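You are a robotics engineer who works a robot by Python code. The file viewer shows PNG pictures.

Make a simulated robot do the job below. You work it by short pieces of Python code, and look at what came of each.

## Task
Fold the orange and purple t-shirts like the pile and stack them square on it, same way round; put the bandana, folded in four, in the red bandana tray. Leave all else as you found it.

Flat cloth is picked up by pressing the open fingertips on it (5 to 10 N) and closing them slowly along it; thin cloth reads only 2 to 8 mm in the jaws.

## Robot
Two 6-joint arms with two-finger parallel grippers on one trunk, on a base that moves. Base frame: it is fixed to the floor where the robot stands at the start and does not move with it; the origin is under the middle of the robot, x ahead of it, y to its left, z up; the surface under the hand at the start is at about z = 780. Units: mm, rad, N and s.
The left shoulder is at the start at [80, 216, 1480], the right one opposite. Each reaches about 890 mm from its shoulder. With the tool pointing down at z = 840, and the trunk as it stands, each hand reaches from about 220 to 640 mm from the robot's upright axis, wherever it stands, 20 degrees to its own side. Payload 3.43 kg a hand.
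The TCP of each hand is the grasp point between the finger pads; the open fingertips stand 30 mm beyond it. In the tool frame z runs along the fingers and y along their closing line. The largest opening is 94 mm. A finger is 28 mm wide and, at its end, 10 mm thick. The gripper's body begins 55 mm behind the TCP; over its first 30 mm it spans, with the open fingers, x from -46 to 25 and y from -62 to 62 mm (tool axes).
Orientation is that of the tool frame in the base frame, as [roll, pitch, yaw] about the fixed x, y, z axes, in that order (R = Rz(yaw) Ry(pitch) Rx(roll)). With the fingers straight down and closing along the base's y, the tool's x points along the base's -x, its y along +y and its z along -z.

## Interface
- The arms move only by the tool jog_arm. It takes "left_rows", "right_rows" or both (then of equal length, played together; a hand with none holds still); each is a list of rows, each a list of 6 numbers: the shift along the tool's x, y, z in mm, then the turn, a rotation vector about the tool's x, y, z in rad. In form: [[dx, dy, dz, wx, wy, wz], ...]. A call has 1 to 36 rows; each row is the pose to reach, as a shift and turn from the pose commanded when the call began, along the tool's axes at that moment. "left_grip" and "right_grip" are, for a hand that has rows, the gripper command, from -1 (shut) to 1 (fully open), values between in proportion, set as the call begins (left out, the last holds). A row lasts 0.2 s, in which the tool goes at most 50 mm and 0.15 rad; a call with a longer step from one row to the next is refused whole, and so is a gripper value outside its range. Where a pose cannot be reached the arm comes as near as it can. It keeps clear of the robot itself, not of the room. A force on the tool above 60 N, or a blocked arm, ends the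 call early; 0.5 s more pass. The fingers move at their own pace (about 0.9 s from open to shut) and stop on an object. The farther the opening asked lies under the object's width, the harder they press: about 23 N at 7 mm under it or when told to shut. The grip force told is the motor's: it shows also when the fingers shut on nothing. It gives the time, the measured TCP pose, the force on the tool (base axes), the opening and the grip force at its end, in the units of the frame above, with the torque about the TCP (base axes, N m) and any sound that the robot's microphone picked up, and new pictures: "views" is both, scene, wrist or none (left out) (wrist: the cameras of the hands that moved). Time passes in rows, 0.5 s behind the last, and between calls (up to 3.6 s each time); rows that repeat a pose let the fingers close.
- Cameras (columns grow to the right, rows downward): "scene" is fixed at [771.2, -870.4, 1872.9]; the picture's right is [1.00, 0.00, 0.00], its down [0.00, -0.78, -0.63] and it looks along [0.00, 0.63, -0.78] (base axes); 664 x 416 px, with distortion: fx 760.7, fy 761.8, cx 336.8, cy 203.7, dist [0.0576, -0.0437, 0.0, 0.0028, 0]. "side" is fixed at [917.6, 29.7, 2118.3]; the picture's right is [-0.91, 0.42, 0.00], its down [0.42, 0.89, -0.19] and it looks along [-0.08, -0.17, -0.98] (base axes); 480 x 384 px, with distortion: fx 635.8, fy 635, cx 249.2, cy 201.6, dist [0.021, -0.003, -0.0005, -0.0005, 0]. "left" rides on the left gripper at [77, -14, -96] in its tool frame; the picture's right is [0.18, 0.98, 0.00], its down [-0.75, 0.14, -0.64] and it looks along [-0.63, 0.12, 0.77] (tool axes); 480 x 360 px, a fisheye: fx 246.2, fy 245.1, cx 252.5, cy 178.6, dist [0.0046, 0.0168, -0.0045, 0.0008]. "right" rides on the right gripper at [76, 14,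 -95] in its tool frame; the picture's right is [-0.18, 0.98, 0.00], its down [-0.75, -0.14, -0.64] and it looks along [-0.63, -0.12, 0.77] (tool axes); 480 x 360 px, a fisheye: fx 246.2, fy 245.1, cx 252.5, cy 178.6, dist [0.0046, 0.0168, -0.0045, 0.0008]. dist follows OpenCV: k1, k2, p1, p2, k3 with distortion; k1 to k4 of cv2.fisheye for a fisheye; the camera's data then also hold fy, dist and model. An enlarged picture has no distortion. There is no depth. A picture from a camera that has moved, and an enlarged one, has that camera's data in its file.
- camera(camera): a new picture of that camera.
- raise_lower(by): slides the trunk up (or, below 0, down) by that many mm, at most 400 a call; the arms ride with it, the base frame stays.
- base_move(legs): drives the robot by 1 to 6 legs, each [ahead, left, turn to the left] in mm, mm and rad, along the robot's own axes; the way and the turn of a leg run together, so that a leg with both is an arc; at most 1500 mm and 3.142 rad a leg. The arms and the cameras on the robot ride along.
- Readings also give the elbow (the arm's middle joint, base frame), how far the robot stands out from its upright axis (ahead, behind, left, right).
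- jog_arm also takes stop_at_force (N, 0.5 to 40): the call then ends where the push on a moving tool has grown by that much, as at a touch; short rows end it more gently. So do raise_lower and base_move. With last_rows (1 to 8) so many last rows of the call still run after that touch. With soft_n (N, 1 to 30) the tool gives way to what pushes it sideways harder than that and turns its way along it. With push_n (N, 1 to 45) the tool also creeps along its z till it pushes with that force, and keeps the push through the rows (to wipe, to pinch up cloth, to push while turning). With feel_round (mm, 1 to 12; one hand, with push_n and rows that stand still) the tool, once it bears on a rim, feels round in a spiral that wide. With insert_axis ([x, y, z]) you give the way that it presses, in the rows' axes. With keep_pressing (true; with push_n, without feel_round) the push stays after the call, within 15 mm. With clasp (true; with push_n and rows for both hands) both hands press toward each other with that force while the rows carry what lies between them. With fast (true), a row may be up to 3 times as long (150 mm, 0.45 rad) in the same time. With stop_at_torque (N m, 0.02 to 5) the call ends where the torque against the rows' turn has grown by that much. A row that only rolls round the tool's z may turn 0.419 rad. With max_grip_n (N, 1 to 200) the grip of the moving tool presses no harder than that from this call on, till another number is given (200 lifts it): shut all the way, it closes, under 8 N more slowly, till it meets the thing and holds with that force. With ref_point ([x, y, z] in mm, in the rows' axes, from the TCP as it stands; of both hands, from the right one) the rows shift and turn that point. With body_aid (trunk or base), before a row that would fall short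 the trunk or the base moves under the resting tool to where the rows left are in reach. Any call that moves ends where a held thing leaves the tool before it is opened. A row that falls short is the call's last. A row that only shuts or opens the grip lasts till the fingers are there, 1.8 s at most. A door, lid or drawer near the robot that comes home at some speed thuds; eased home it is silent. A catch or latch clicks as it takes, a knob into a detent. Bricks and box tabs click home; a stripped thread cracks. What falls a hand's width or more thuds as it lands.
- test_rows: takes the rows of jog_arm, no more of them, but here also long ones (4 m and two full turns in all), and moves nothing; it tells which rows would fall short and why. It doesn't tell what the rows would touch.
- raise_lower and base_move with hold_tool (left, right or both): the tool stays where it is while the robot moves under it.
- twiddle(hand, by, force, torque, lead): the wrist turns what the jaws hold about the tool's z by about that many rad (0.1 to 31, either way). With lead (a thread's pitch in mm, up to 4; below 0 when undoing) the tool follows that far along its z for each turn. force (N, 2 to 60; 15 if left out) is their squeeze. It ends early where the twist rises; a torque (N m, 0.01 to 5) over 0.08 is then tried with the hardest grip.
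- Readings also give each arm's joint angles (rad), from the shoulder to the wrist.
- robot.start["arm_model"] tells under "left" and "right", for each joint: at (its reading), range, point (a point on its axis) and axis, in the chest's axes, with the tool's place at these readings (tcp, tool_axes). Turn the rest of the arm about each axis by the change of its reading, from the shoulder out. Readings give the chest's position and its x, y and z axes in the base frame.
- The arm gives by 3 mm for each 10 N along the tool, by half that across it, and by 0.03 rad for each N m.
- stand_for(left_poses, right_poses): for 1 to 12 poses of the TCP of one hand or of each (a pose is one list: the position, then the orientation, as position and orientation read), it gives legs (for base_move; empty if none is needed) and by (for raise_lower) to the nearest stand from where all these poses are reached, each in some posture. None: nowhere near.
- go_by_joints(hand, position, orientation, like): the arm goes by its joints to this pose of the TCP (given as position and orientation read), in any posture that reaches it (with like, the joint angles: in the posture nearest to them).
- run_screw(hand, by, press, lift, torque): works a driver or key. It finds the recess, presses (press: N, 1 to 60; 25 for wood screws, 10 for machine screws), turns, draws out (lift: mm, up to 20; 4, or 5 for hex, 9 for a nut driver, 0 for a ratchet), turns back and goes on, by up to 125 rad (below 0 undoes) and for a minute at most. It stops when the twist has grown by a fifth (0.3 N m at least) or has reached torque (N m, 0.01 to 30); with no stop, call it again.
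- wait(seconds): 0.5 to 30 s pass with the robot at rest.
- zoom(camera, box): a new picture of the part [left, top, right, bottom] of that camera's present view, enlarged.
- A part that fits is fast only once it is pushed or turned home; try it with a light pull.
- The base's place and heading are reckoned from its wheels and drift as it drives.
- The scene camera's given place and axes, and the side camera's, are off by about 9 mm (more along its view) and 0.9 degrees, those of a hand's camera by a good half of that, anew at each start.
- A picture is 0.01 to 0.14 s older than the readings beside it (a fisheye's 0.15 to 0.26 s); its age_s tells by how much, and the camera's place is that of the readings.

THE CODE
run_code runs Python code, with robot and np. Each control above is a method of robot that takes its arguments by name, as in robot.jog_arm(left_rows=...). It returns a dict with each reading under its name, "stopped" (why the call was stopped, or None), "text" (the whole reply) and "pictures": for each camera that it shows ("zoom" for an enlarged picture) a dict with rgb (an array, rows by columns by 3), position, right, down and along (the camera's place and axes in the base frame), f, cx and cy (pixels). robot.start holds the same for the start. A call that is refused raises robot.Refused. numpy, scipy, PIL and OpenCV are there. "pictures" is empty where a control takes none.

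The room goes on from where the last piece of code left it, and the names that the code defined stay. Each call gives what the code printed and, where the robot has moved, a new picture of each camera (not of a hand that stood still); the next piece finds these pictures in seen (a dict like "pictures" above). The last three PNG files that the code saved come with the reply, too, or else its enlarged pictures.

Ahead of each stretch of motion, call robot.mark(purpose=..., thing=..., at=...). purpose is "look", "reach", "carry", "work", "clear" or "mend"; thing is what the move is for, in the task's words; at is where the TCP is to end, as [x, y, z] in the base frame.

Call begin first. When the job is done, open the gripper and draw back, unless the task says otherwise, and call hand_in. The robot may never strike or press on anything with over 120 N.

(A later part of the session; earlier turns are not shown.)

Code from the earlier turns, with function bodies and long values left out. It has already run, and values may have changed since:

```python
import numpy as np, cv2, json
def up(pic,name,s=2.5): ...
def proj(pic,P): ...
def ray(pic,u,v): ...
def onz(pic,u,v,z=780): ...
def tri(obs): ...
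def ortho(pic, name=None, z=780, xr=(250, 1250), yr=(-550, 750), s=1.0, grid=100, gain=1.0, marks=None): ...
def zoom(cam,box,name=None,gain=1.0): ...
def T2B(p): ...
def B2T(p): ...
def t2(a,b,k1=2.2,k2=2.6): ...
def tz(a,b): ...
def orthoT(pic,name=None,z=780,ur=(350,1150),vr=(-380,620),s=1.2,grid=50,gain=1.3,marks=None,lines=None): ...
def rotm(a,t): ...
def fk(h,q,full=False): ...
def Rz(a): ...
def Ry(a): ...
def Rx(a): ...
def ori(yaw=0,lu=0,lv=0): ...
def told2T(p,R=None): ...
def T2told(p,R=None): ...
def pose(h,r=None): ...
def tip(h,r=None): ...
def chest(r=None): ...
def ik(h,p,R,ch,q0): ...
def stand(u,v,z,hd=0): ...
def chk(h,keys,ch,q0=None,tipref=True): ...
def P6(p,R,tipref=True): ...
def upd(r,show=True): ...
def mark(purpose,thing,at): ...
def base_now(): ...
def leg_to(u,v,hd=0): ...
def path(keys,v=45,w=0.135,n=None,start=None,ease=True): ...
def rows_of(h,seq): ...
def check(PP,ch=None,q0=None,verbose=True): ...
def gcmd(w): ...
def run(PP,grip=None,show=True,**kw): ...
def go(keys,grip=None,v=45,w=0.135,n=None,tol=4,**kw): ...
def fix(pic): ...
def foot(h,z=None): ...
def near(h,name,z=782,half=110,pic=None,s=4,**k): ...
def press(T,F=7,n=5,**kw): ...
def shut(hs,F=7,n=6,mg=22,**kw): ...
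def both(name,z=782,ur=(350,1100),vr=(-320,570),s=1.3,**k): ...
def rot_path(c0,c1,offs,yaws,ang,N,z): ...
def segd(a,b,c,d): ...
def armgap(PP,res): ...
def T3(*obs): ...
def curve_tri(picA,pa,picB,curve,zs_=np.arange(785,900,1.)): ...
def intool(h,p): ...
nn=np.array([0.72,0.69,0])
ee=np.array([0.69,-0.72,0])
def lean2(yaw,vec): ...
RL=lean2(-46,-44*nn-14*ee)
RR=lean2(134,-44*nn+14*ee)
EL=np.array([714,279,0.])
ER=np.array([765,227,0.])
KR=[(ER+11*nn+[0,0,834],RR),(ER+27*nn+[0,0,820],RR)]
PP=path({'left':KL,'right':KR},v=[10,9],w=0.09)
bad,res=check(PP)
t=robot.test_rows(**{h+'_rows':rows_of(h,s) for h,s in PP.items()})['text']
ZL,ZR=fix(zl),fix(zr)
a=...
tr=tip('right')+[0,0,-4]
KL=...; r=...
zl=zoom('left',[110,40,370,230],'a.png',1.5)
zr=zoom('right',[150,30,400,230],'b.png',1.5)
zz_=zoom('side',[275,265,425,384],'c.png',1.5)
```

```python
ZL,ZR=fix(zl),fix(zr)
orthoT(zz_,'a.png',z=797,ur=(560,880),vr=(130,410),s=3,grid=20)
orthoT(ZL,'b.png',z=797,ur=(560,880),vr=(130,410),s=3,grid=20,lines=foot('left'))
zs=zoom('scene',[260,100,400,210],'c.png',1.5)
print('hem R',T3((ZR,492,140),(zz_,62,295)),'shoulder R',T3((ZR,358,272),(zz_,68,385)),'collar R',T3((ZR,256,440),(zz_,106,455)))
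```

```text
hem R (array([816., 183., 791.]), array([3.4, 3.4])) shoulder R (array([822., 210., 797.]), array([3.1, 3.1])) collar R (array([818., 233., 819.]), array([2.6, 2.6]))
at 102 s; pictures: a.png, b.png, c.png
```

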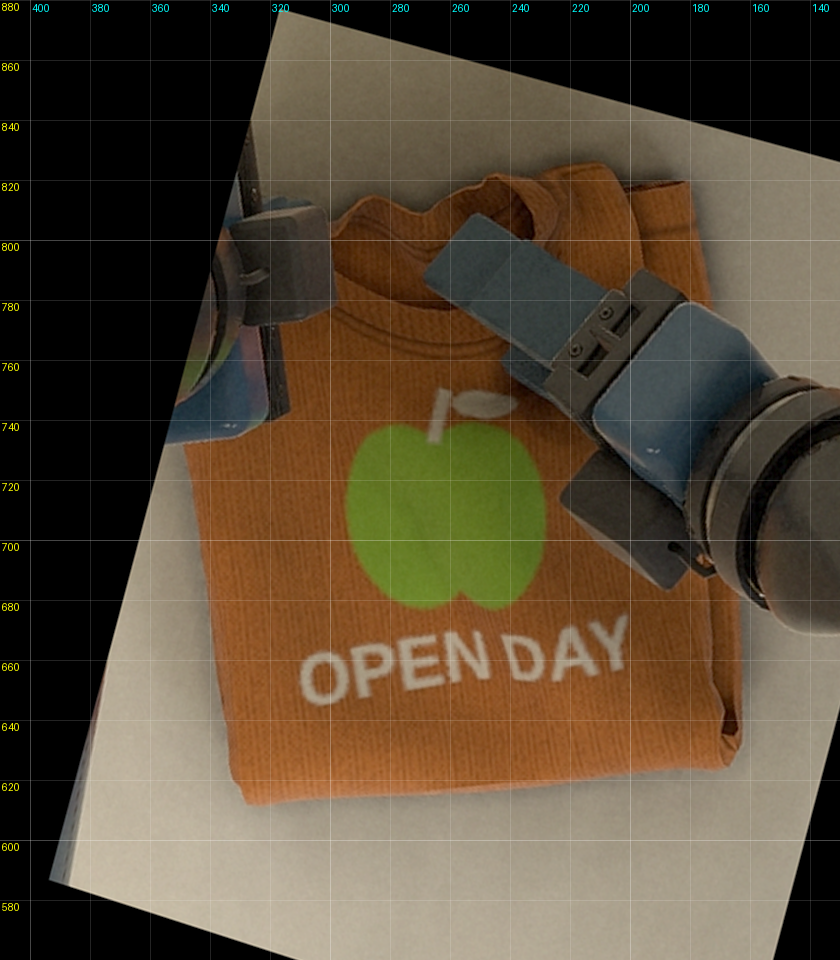

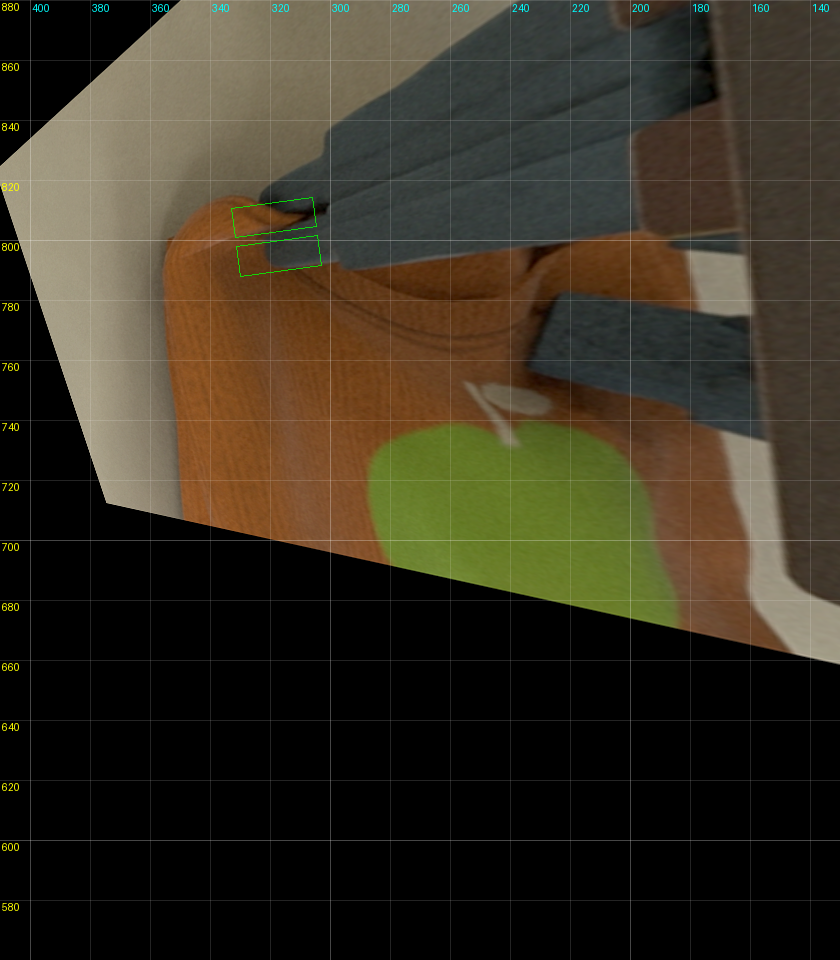

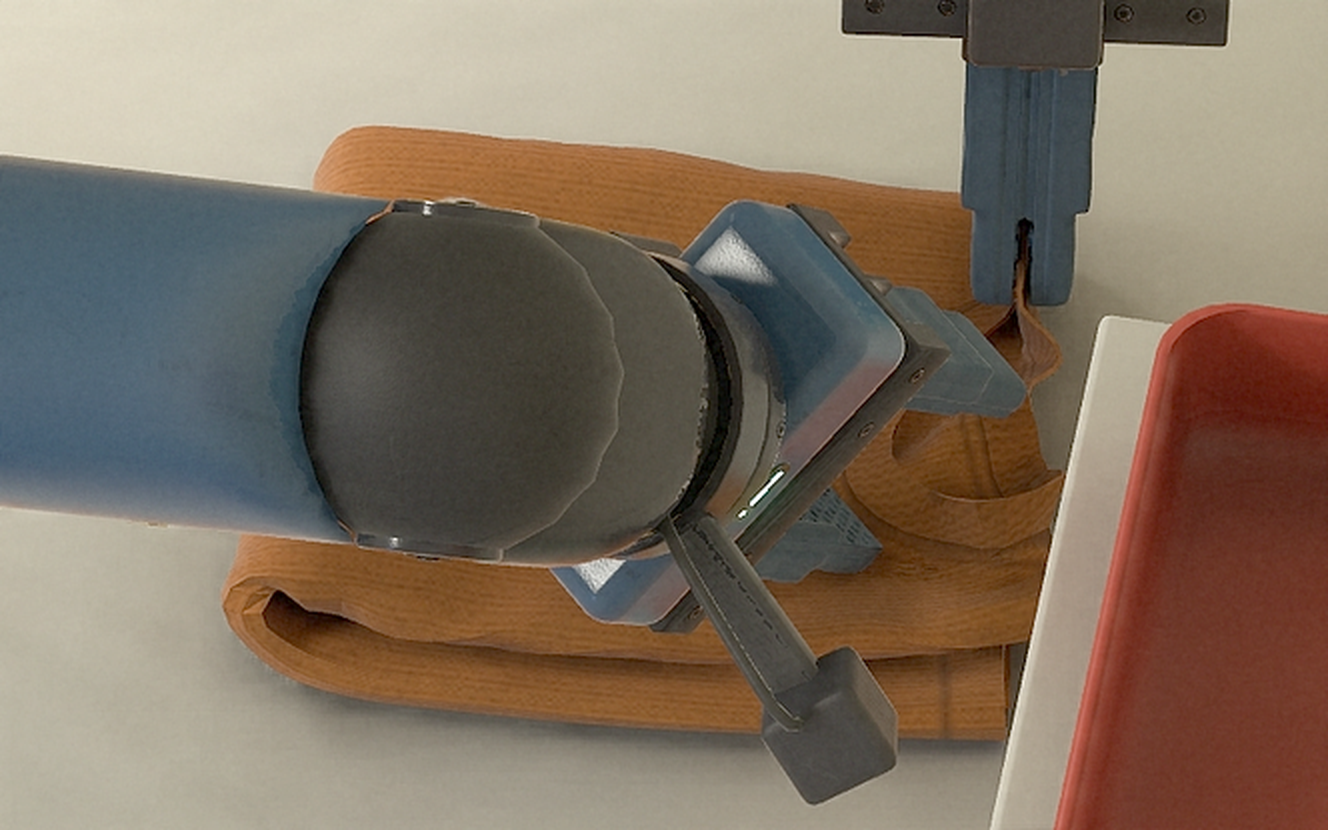

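```python
mark('mend','orange t-shirt',[775,205,840])
RLc=pose('left')[1]; RRc=pose('right')[1]
r=go({'left':[([800,318,796],RLc),([800,318,796],RLc)],'right':[([784,245,815],RRc),([784,227,815],RRc)]},v=7)
mark('clear','orange t-shirt',[690,262,880])
KL=[([803,318,803],ori(-82,-3,12)),([830,322,803],ori(-82,-10,10)),([800,370,870],ori(-86,-10,8)),([690,450,900],ori(-90,-10,4))]
KR=[([782,226,822],RRc),([775,222,845],ori(125,-20,-32)),([740,235,860],ori(110,-10,-16)),([690,255,860],ori(95,-4,-2))]
PP=path({'left':KL,'right':KR},v=[5,14,40,45]); bad,res=check(PP); print(armgap(PP,res))
r=run(PP,grip={'left':22})
zz_=zoom('side',[265,255,425,384],'a.png',1.5); zs=zoom('scene',[250,100,400,210],'b.png',1.5); zr=zoom('right',[110,30,390,230],'c.png',1.5)
```

```text
left rows 6 max err 0.0 at 2 elbow zmin 1114 qmin [-0.17  0.55  0.85  0.2  -1.36 -1.32] qmax [-0.17  0.55  0.88  0.2  -1.34 -1.31]
right rows 6 max err 0.0 at 0 elbow zmin 1062 qmin [-0.17  0.25  1.16  0.74 -1.02 -2.48] qmax [-0.13  0.26  1.17  0.76 -0.99 -2.45]
min wrist dist 289, tcp dist 101
t=104.1 stop=None
 left tip [799.8 318.2 796.5] z-axis [ 0.04 -0.2  -0.98] y-axis [0.99 0.14 0.01] F [0.7 0.  4.1] w 2.9 gf 22.8
 right tip [784.1 227.5 815.1] z-axis [ 0.34  0.64 -0.69] y-axis [-0.58 -0.44 -0.69] F [1.2 1.9 0.2] w 44.3 gf 0.1
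left rows 12 max err 0.0 at 8 elbow zmin 1047 qmin [-0.18  0.1   0.87  0.08 -1.78 -1.59] qmax [ 0.03  0.55  1.86  0.2  -1.24 -1.3 ]
right rows 12 max err 0.0 at 11 elbow zmin 1058 qmin [-0.51  0.21  1.18 -0.   -1.69 -2.48] qmax [-0.13  0.3   1.47  0.76 -1.02 -1.14]
min wrist dist 223, tcp dist 119
[168. 170. 172. 174. 174. 174. 177. 181. 185. 191. 200. 205.]
t=107.4 stop=None
 left tip [689.8 450.8 898.7] z-axis [ 0.18 -0.07 -0.98] y-axis [0.98 0.01 0.18] F [ 1.7 -1.5  3.2] w 22.0 gf 0.2
 right tip [690.5 255.1 860. ] z-axis [ 0.07  0.03 -1.  ] y-axis [-0.99 -0.08 -0.07] F [-0.3 -0.1  0.2] w 44.3 gf 0.1
at 107 s; pictures: scene, right, left, side, a.png, b.png, c.png
```

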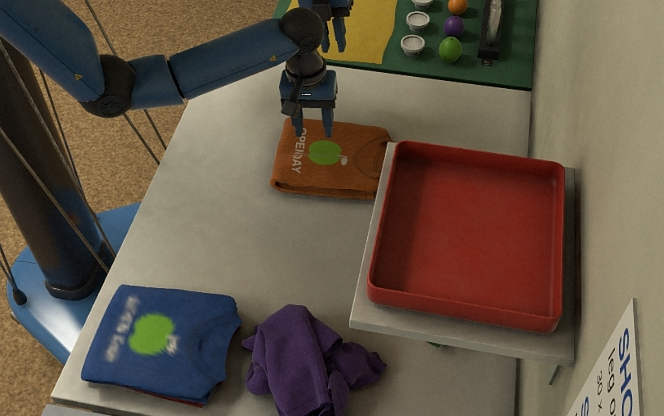

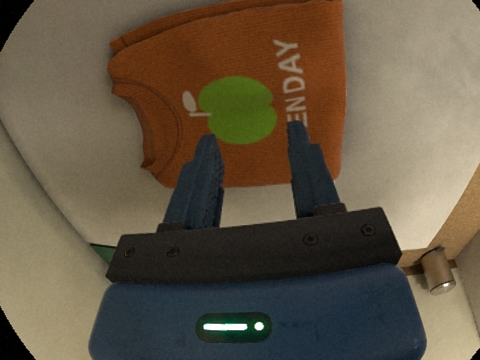

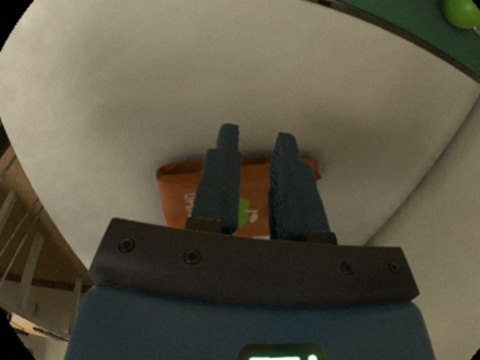

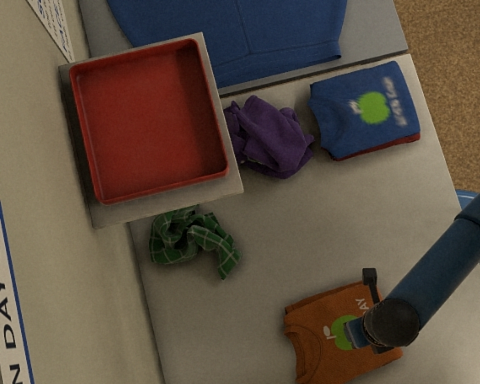

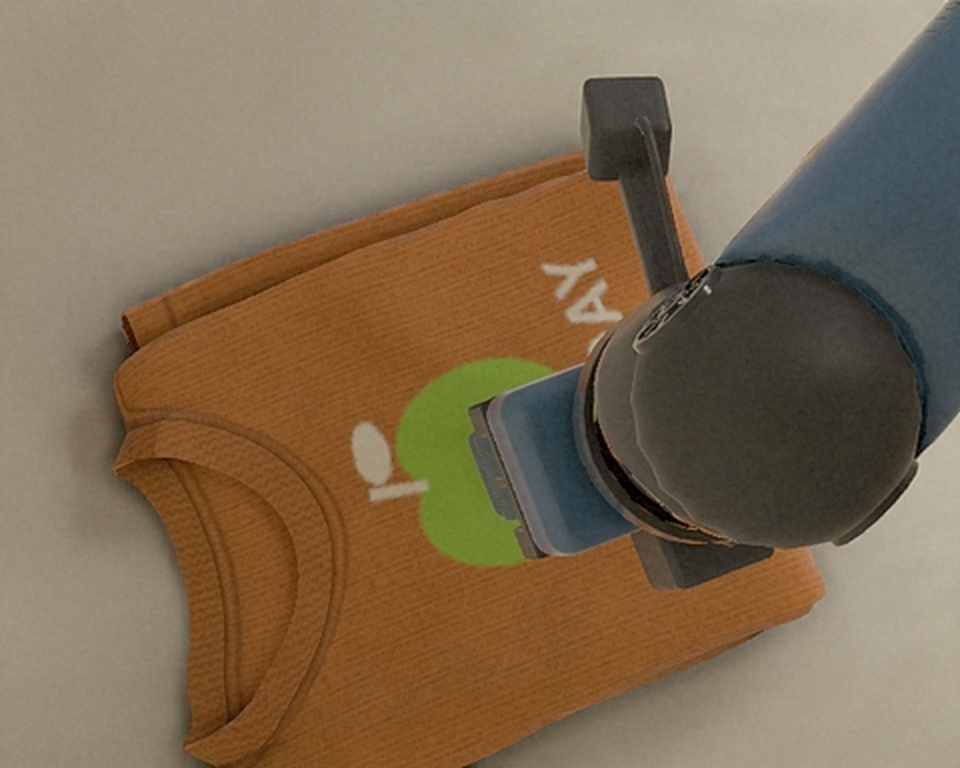

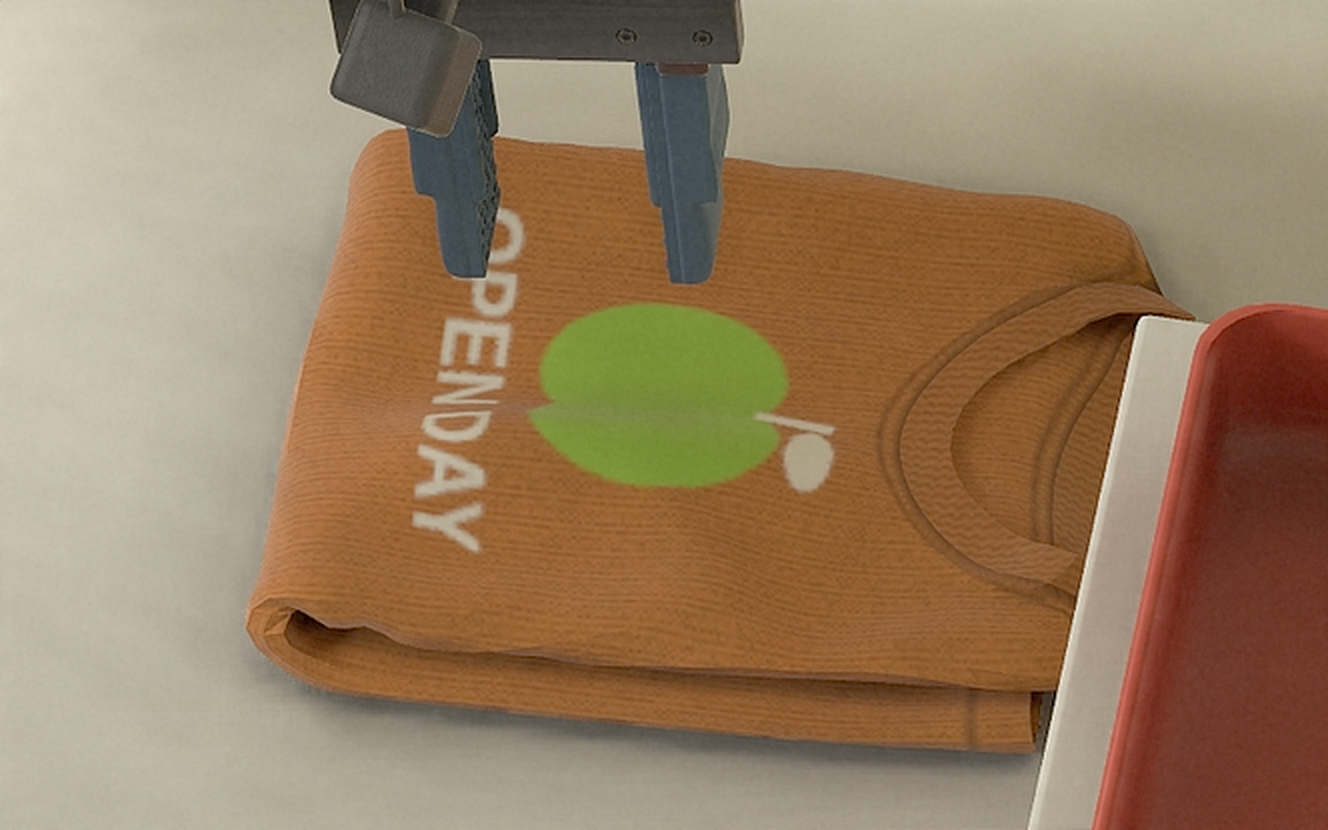

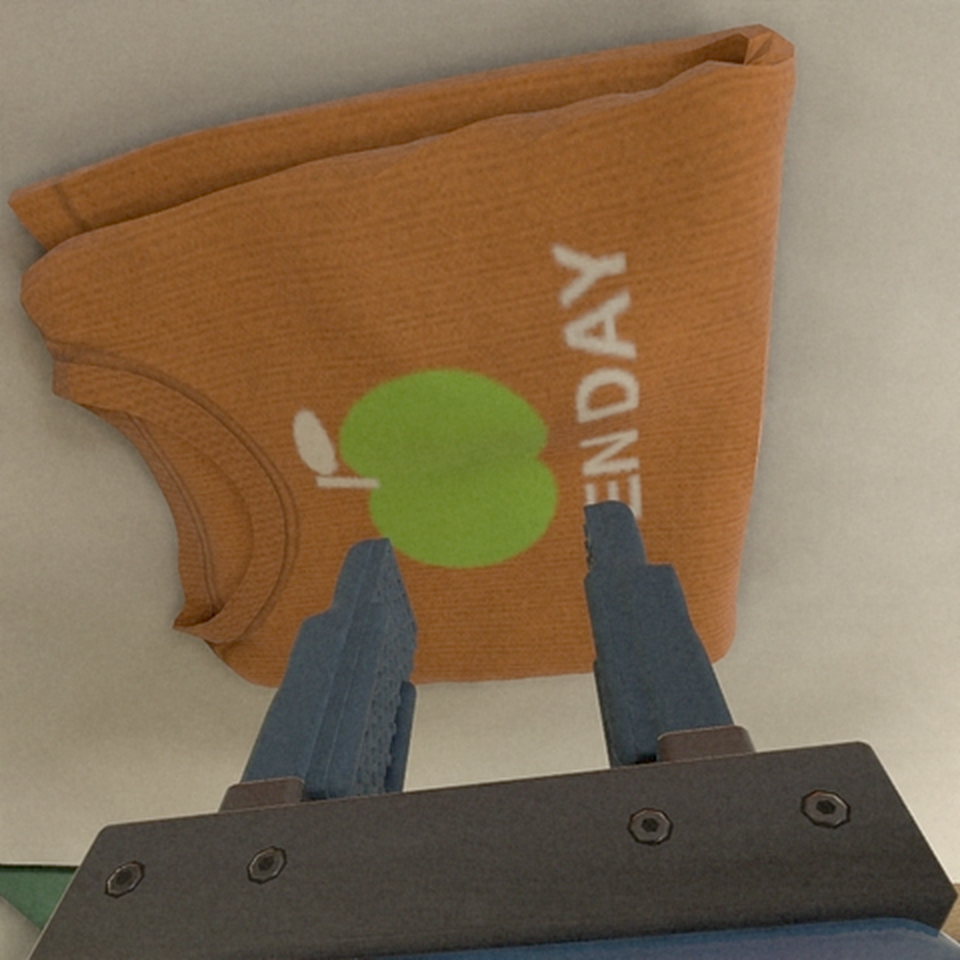

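```python
ZR=fix(zr)
orthoT(zz_,'a.png',z=800,ur=(560,880),vr=(130,410),s=3,grid=20)
zs2=zoom('scene',[262,160,322,205],'b.png',1.6)
zl=zoom('left',[140,130,240,230],'c.png',1.6)
print('fold R corner',T3((zs,249,622),(ZR,790,45)))
print('hem R',T3((zs,1032,750),(ZR,10,200),(zz_,124,312)))
print('Y',T3((zs,478,548),(ZR,555,248),(zz_,543,266)))
print('notch',T3((zs,540,402),(ZR,540,455)))
print('leaf',T3((zs,808,462),(ZR,315,442),(zz_,370,452)))
print('collarL',T3((ZR,175,626),(zz_,184,747)))
print('collarR',T3((ZR,54,392),(zz_,114,468)))
for px in [(249,622),(275,660),(310,685),(360,697),(450,708)]:
    o,d=ray(zs,px[0]/2,px[1]/2); o=B2T(o); d=B2T(d); print(px,(o+d*(168-o[1])/d[1]).round())
```

```text
fold R corner (array([623., 176., 787.]), array([1.2, 1.2]))
hem R (array([818., 180., 777.]), array([2.9, 5.8, 5.9]))
Y (array([674., 202., 799.]), array([3.3, 5.2, 4.7]))
notch (array([680., 266., 783.]), array([0.3, 0.3]))
leaf (array([749., 247., 796.]), array([4. , 4.9, 4.2]))
collarL (array([833., 324., 786.]), array([3.4, 3.4]))
collarR (array([832., 230., 784.]), array([4.3, 4.3]))
(249, 622) [627. 168. 797.]
(275, 660) [633. 168. 784.]
(310, 685) [641. 168. 776.]
(360, 697) [654. 168. 774.]
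(450, 708) [677. 168. 774.]
at 107 s; pictures: a.png, b.png, c.png
```

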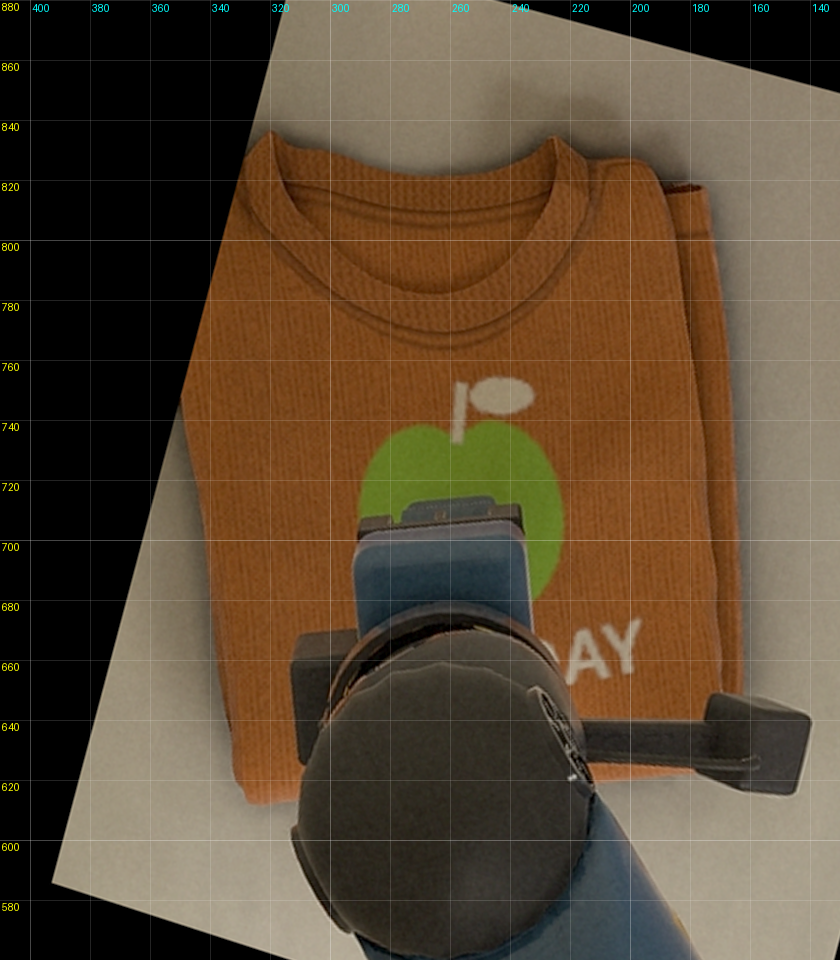

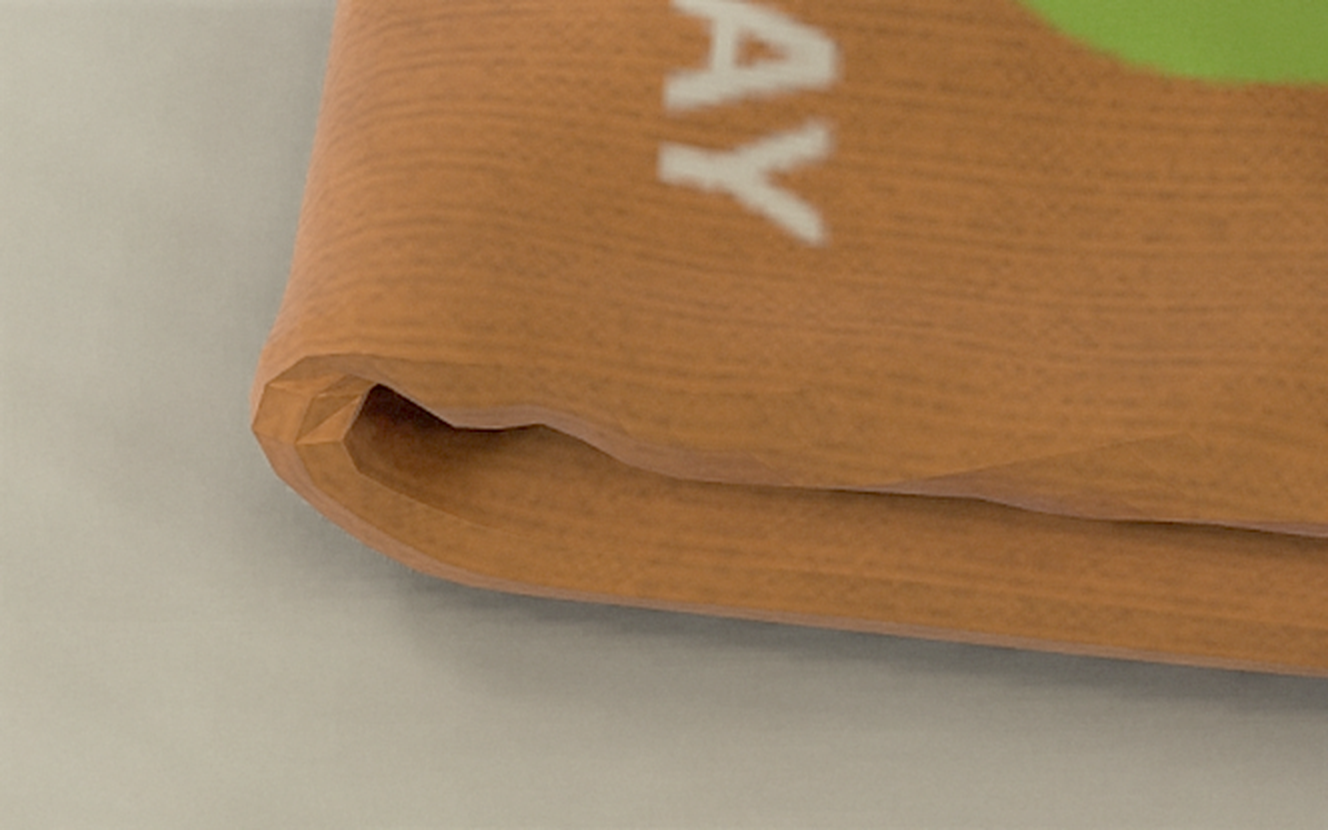

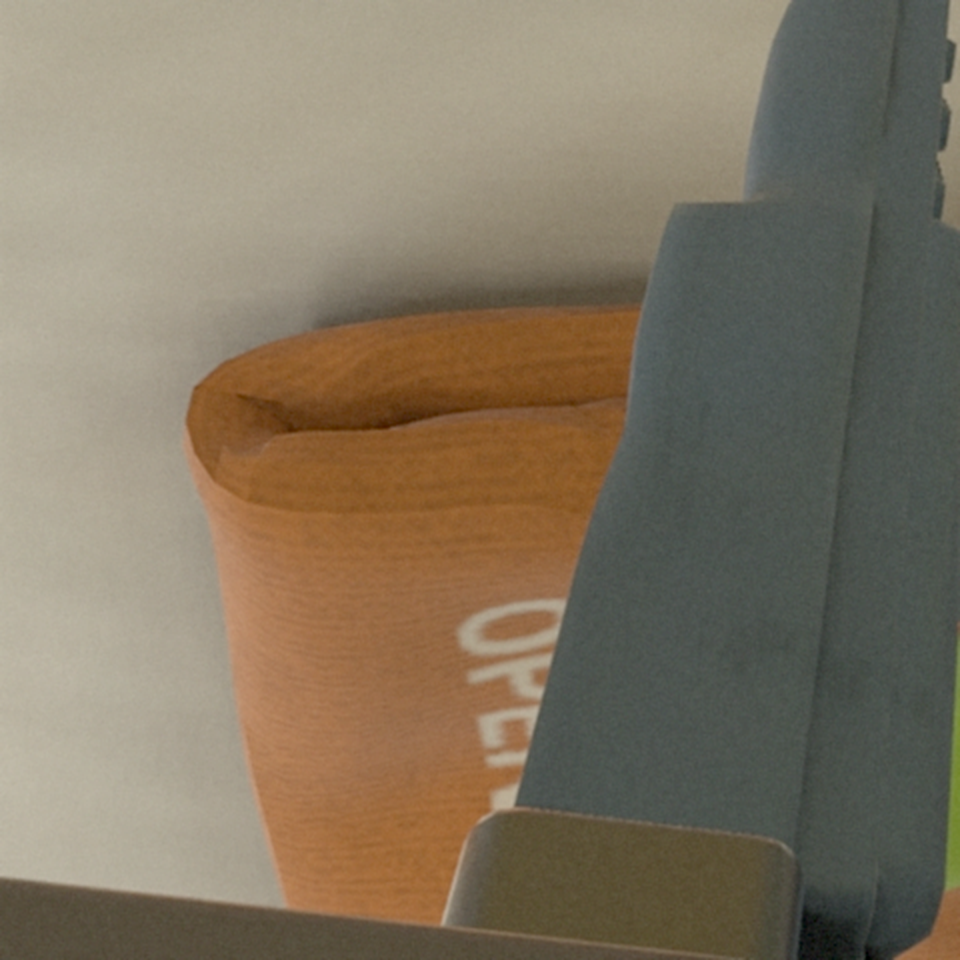

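```python
def oriH(h,head,lean):
    "jaws one above the other, fingers pointing along heading 'head' (deg from +u), leaning 'lean' from straight down; camera outward"
    return Rz(head)@ori(-90 if h=='left' else 90,-lean,0)
RL=oriH('left',4.5-7,60); RR=oriH('right',4.5+7,60)
tL=np.array([637,303,808.]); tR=np.array([646,199,808.]); ax=np.array([0.997,0.078,0])
mark('reach','orange t-shirt',tL-30*RL[:,2])
KL=[([610,360,860],oriH('left',-2,40)),(tL-ax*42+[0,0,8],RL),(tL-ax*25+[0,0,0.5],RL),(tL,RL)]
KR=[([625,205,852],oriH('right',10,38)),(tR-ax*42+[0,0,8],RR),(tR-ax*25+[0,0,0.5],RR),(tR,RR)]
PP=path({'left':KL,'right':KR},v=[45,35,18,13]); bad,res=check(PP); print(armgap(PP,res))
t=robot.test_rows(**{h+'_rows':rows_of(h,s) for h,s in PP.items()})['text']; print(t)
if bad<2 and t.startswith('every'):
    r=run(PP,grip={'left':42,'right':42})
    zl=zoom('left',[150,50,350,200],'a.png',1.5); zr=zoom('right',[150,50,350,200],'b.png',1.5); zs=zoom('scene',[220,100,400,210],'c.png',1.5)
```

```text
left rows 13 max err 0.0 at 0 elbow zmin 1040 qmin [-0.87 -0.45  1.62 -1.11 -1.72 -1.58] qmax [ 0.01  0.03  2.09  0.07 -0.64 -0.13]
right rows 13 max err 0.0 at 7 elbow zmin 1040 qmin [-0.8  -0.4   1.55 -1.05 -1.66 -1.13] qmax [-0.52  0.23  1.92 -0.04 -0.51 -0.28]
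min wrist dist 154, tcp dist 111
[203. 198. 192. 184. 175. 163. 146. 130. 122. 122. 122. 122. 122.]
every row is in reach
t=110.4 stop=None
 left tip [636.2 303.1 808. ] z-axis [ 0.86 -0.04 -0.5 ] y-axis [ 0.5  -0.02  0.86] F [ 1.6 -3.3  0.4] w 42.1 gf 0.0
 right tip [645.9 198.9 807.4] z-axis [ 0.85  0.17 -0.5 ] y-axis [-0.49 -0.1  -0.86] F [0.  0.9 1.6] w 41.4 gf 0.0
at 110 s; pictures: scene, right, left, side, a.png, b.png, c.png
```

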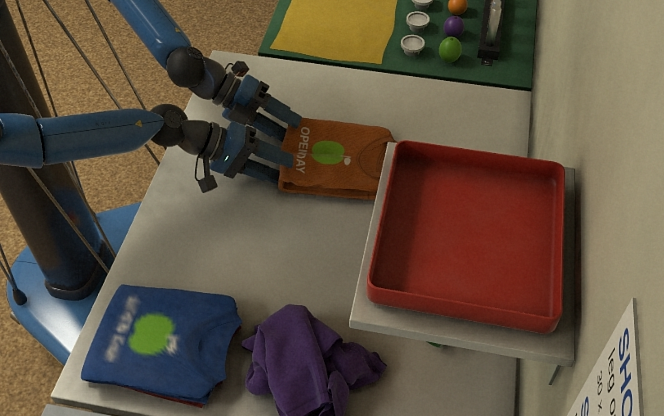

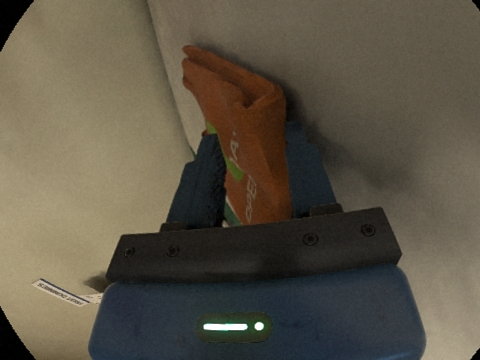

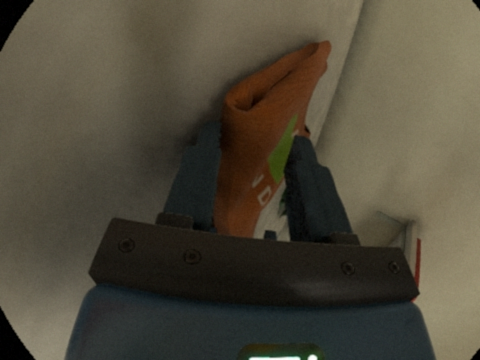

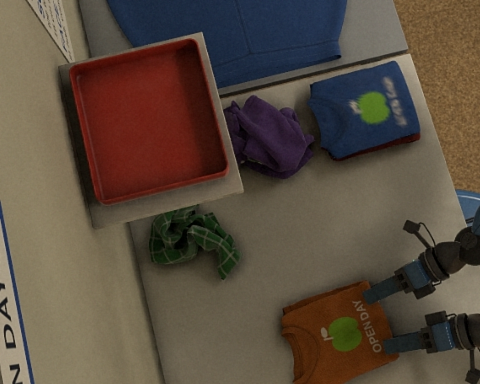

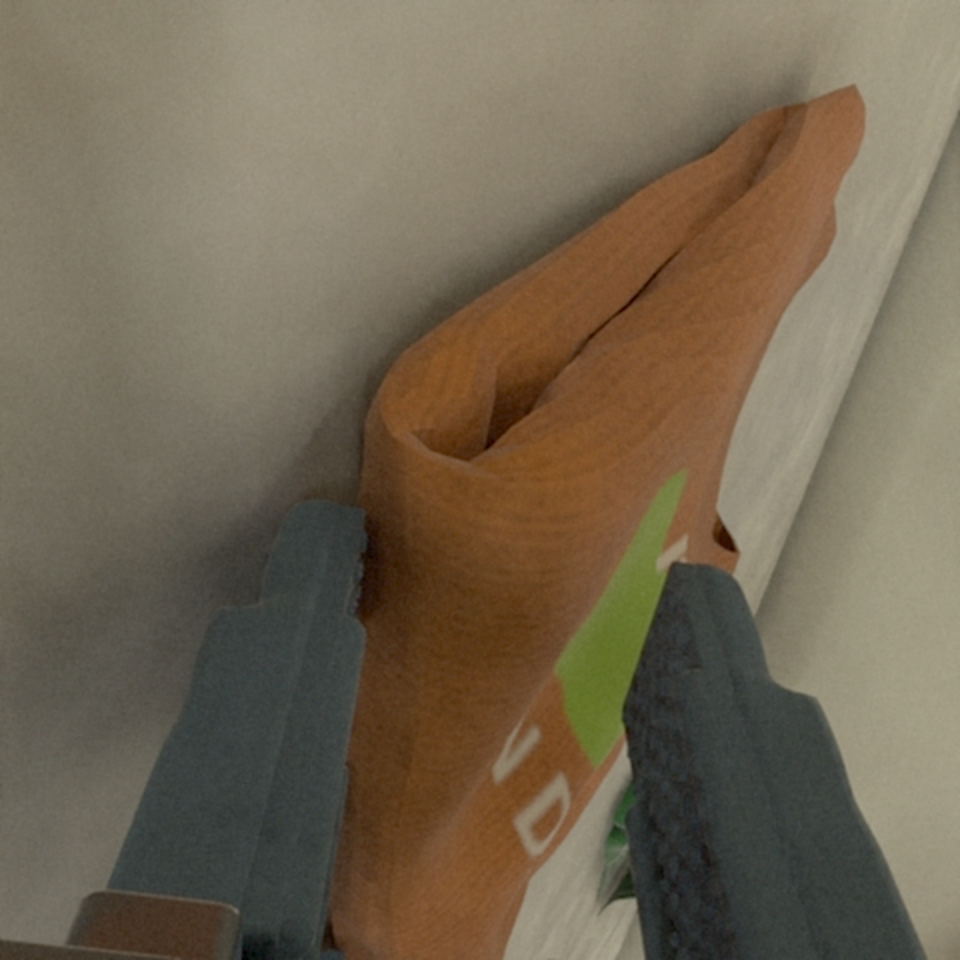

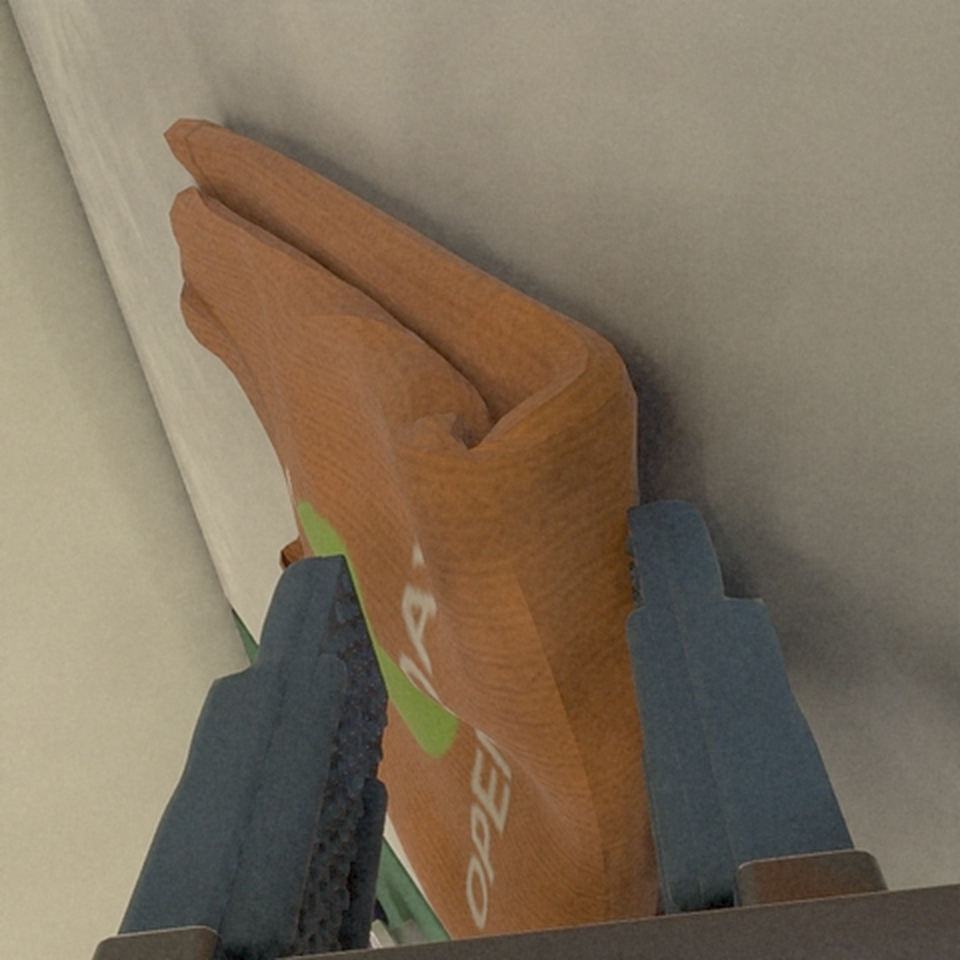

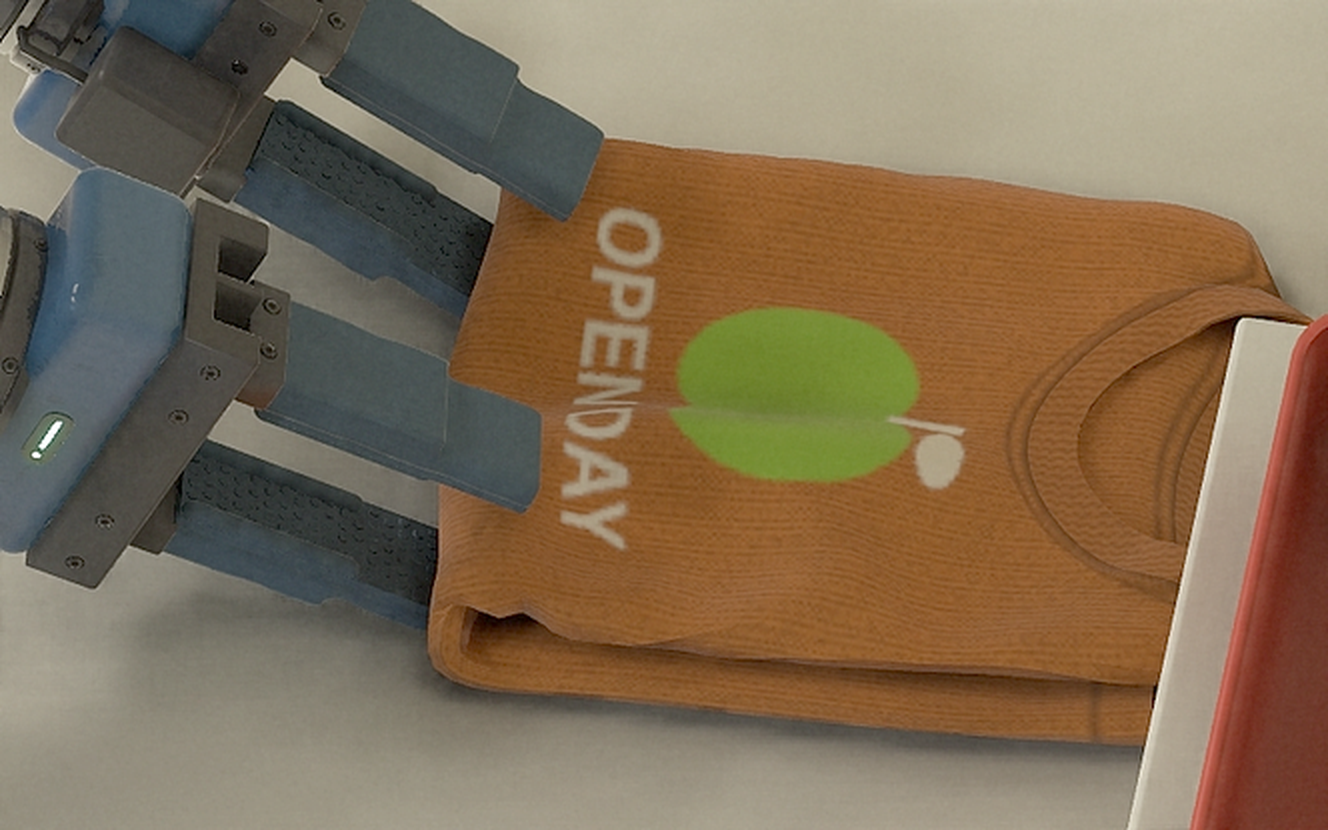

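```python
mark('reach','orange t-shirt',pose('left')[0])
r=shut(['left','right'],F=0,n=5)
zl=zoom('left',[170,50,330,180],'a.png',1.5); zr=zoom('right',[170,50,330,180],'b.png',1.5); zs=zoom('scene',[220,100,400,210],'c.png',1.5)
```

```text
t=112.7 stop=None
 left tip [636.3 302.6 808.1] z-axis [ 0.86 -0.04 -0.5 ] y-axis [ 0.5  -0.02  0.86] F [ 2.6 -3.3  0.5] w 7.6 gf 18.5
 right tip [646.  198.9 808.2] z-axis [ 0.85  0.17 -0.5 ] y-axis [-0.49 -0.1  -0.86] F [0.1 1.2 1.2] w 7.6 gf 23.1
at 113 s; pictures: scene, right, left, side, a.png, b.png, c.png
```

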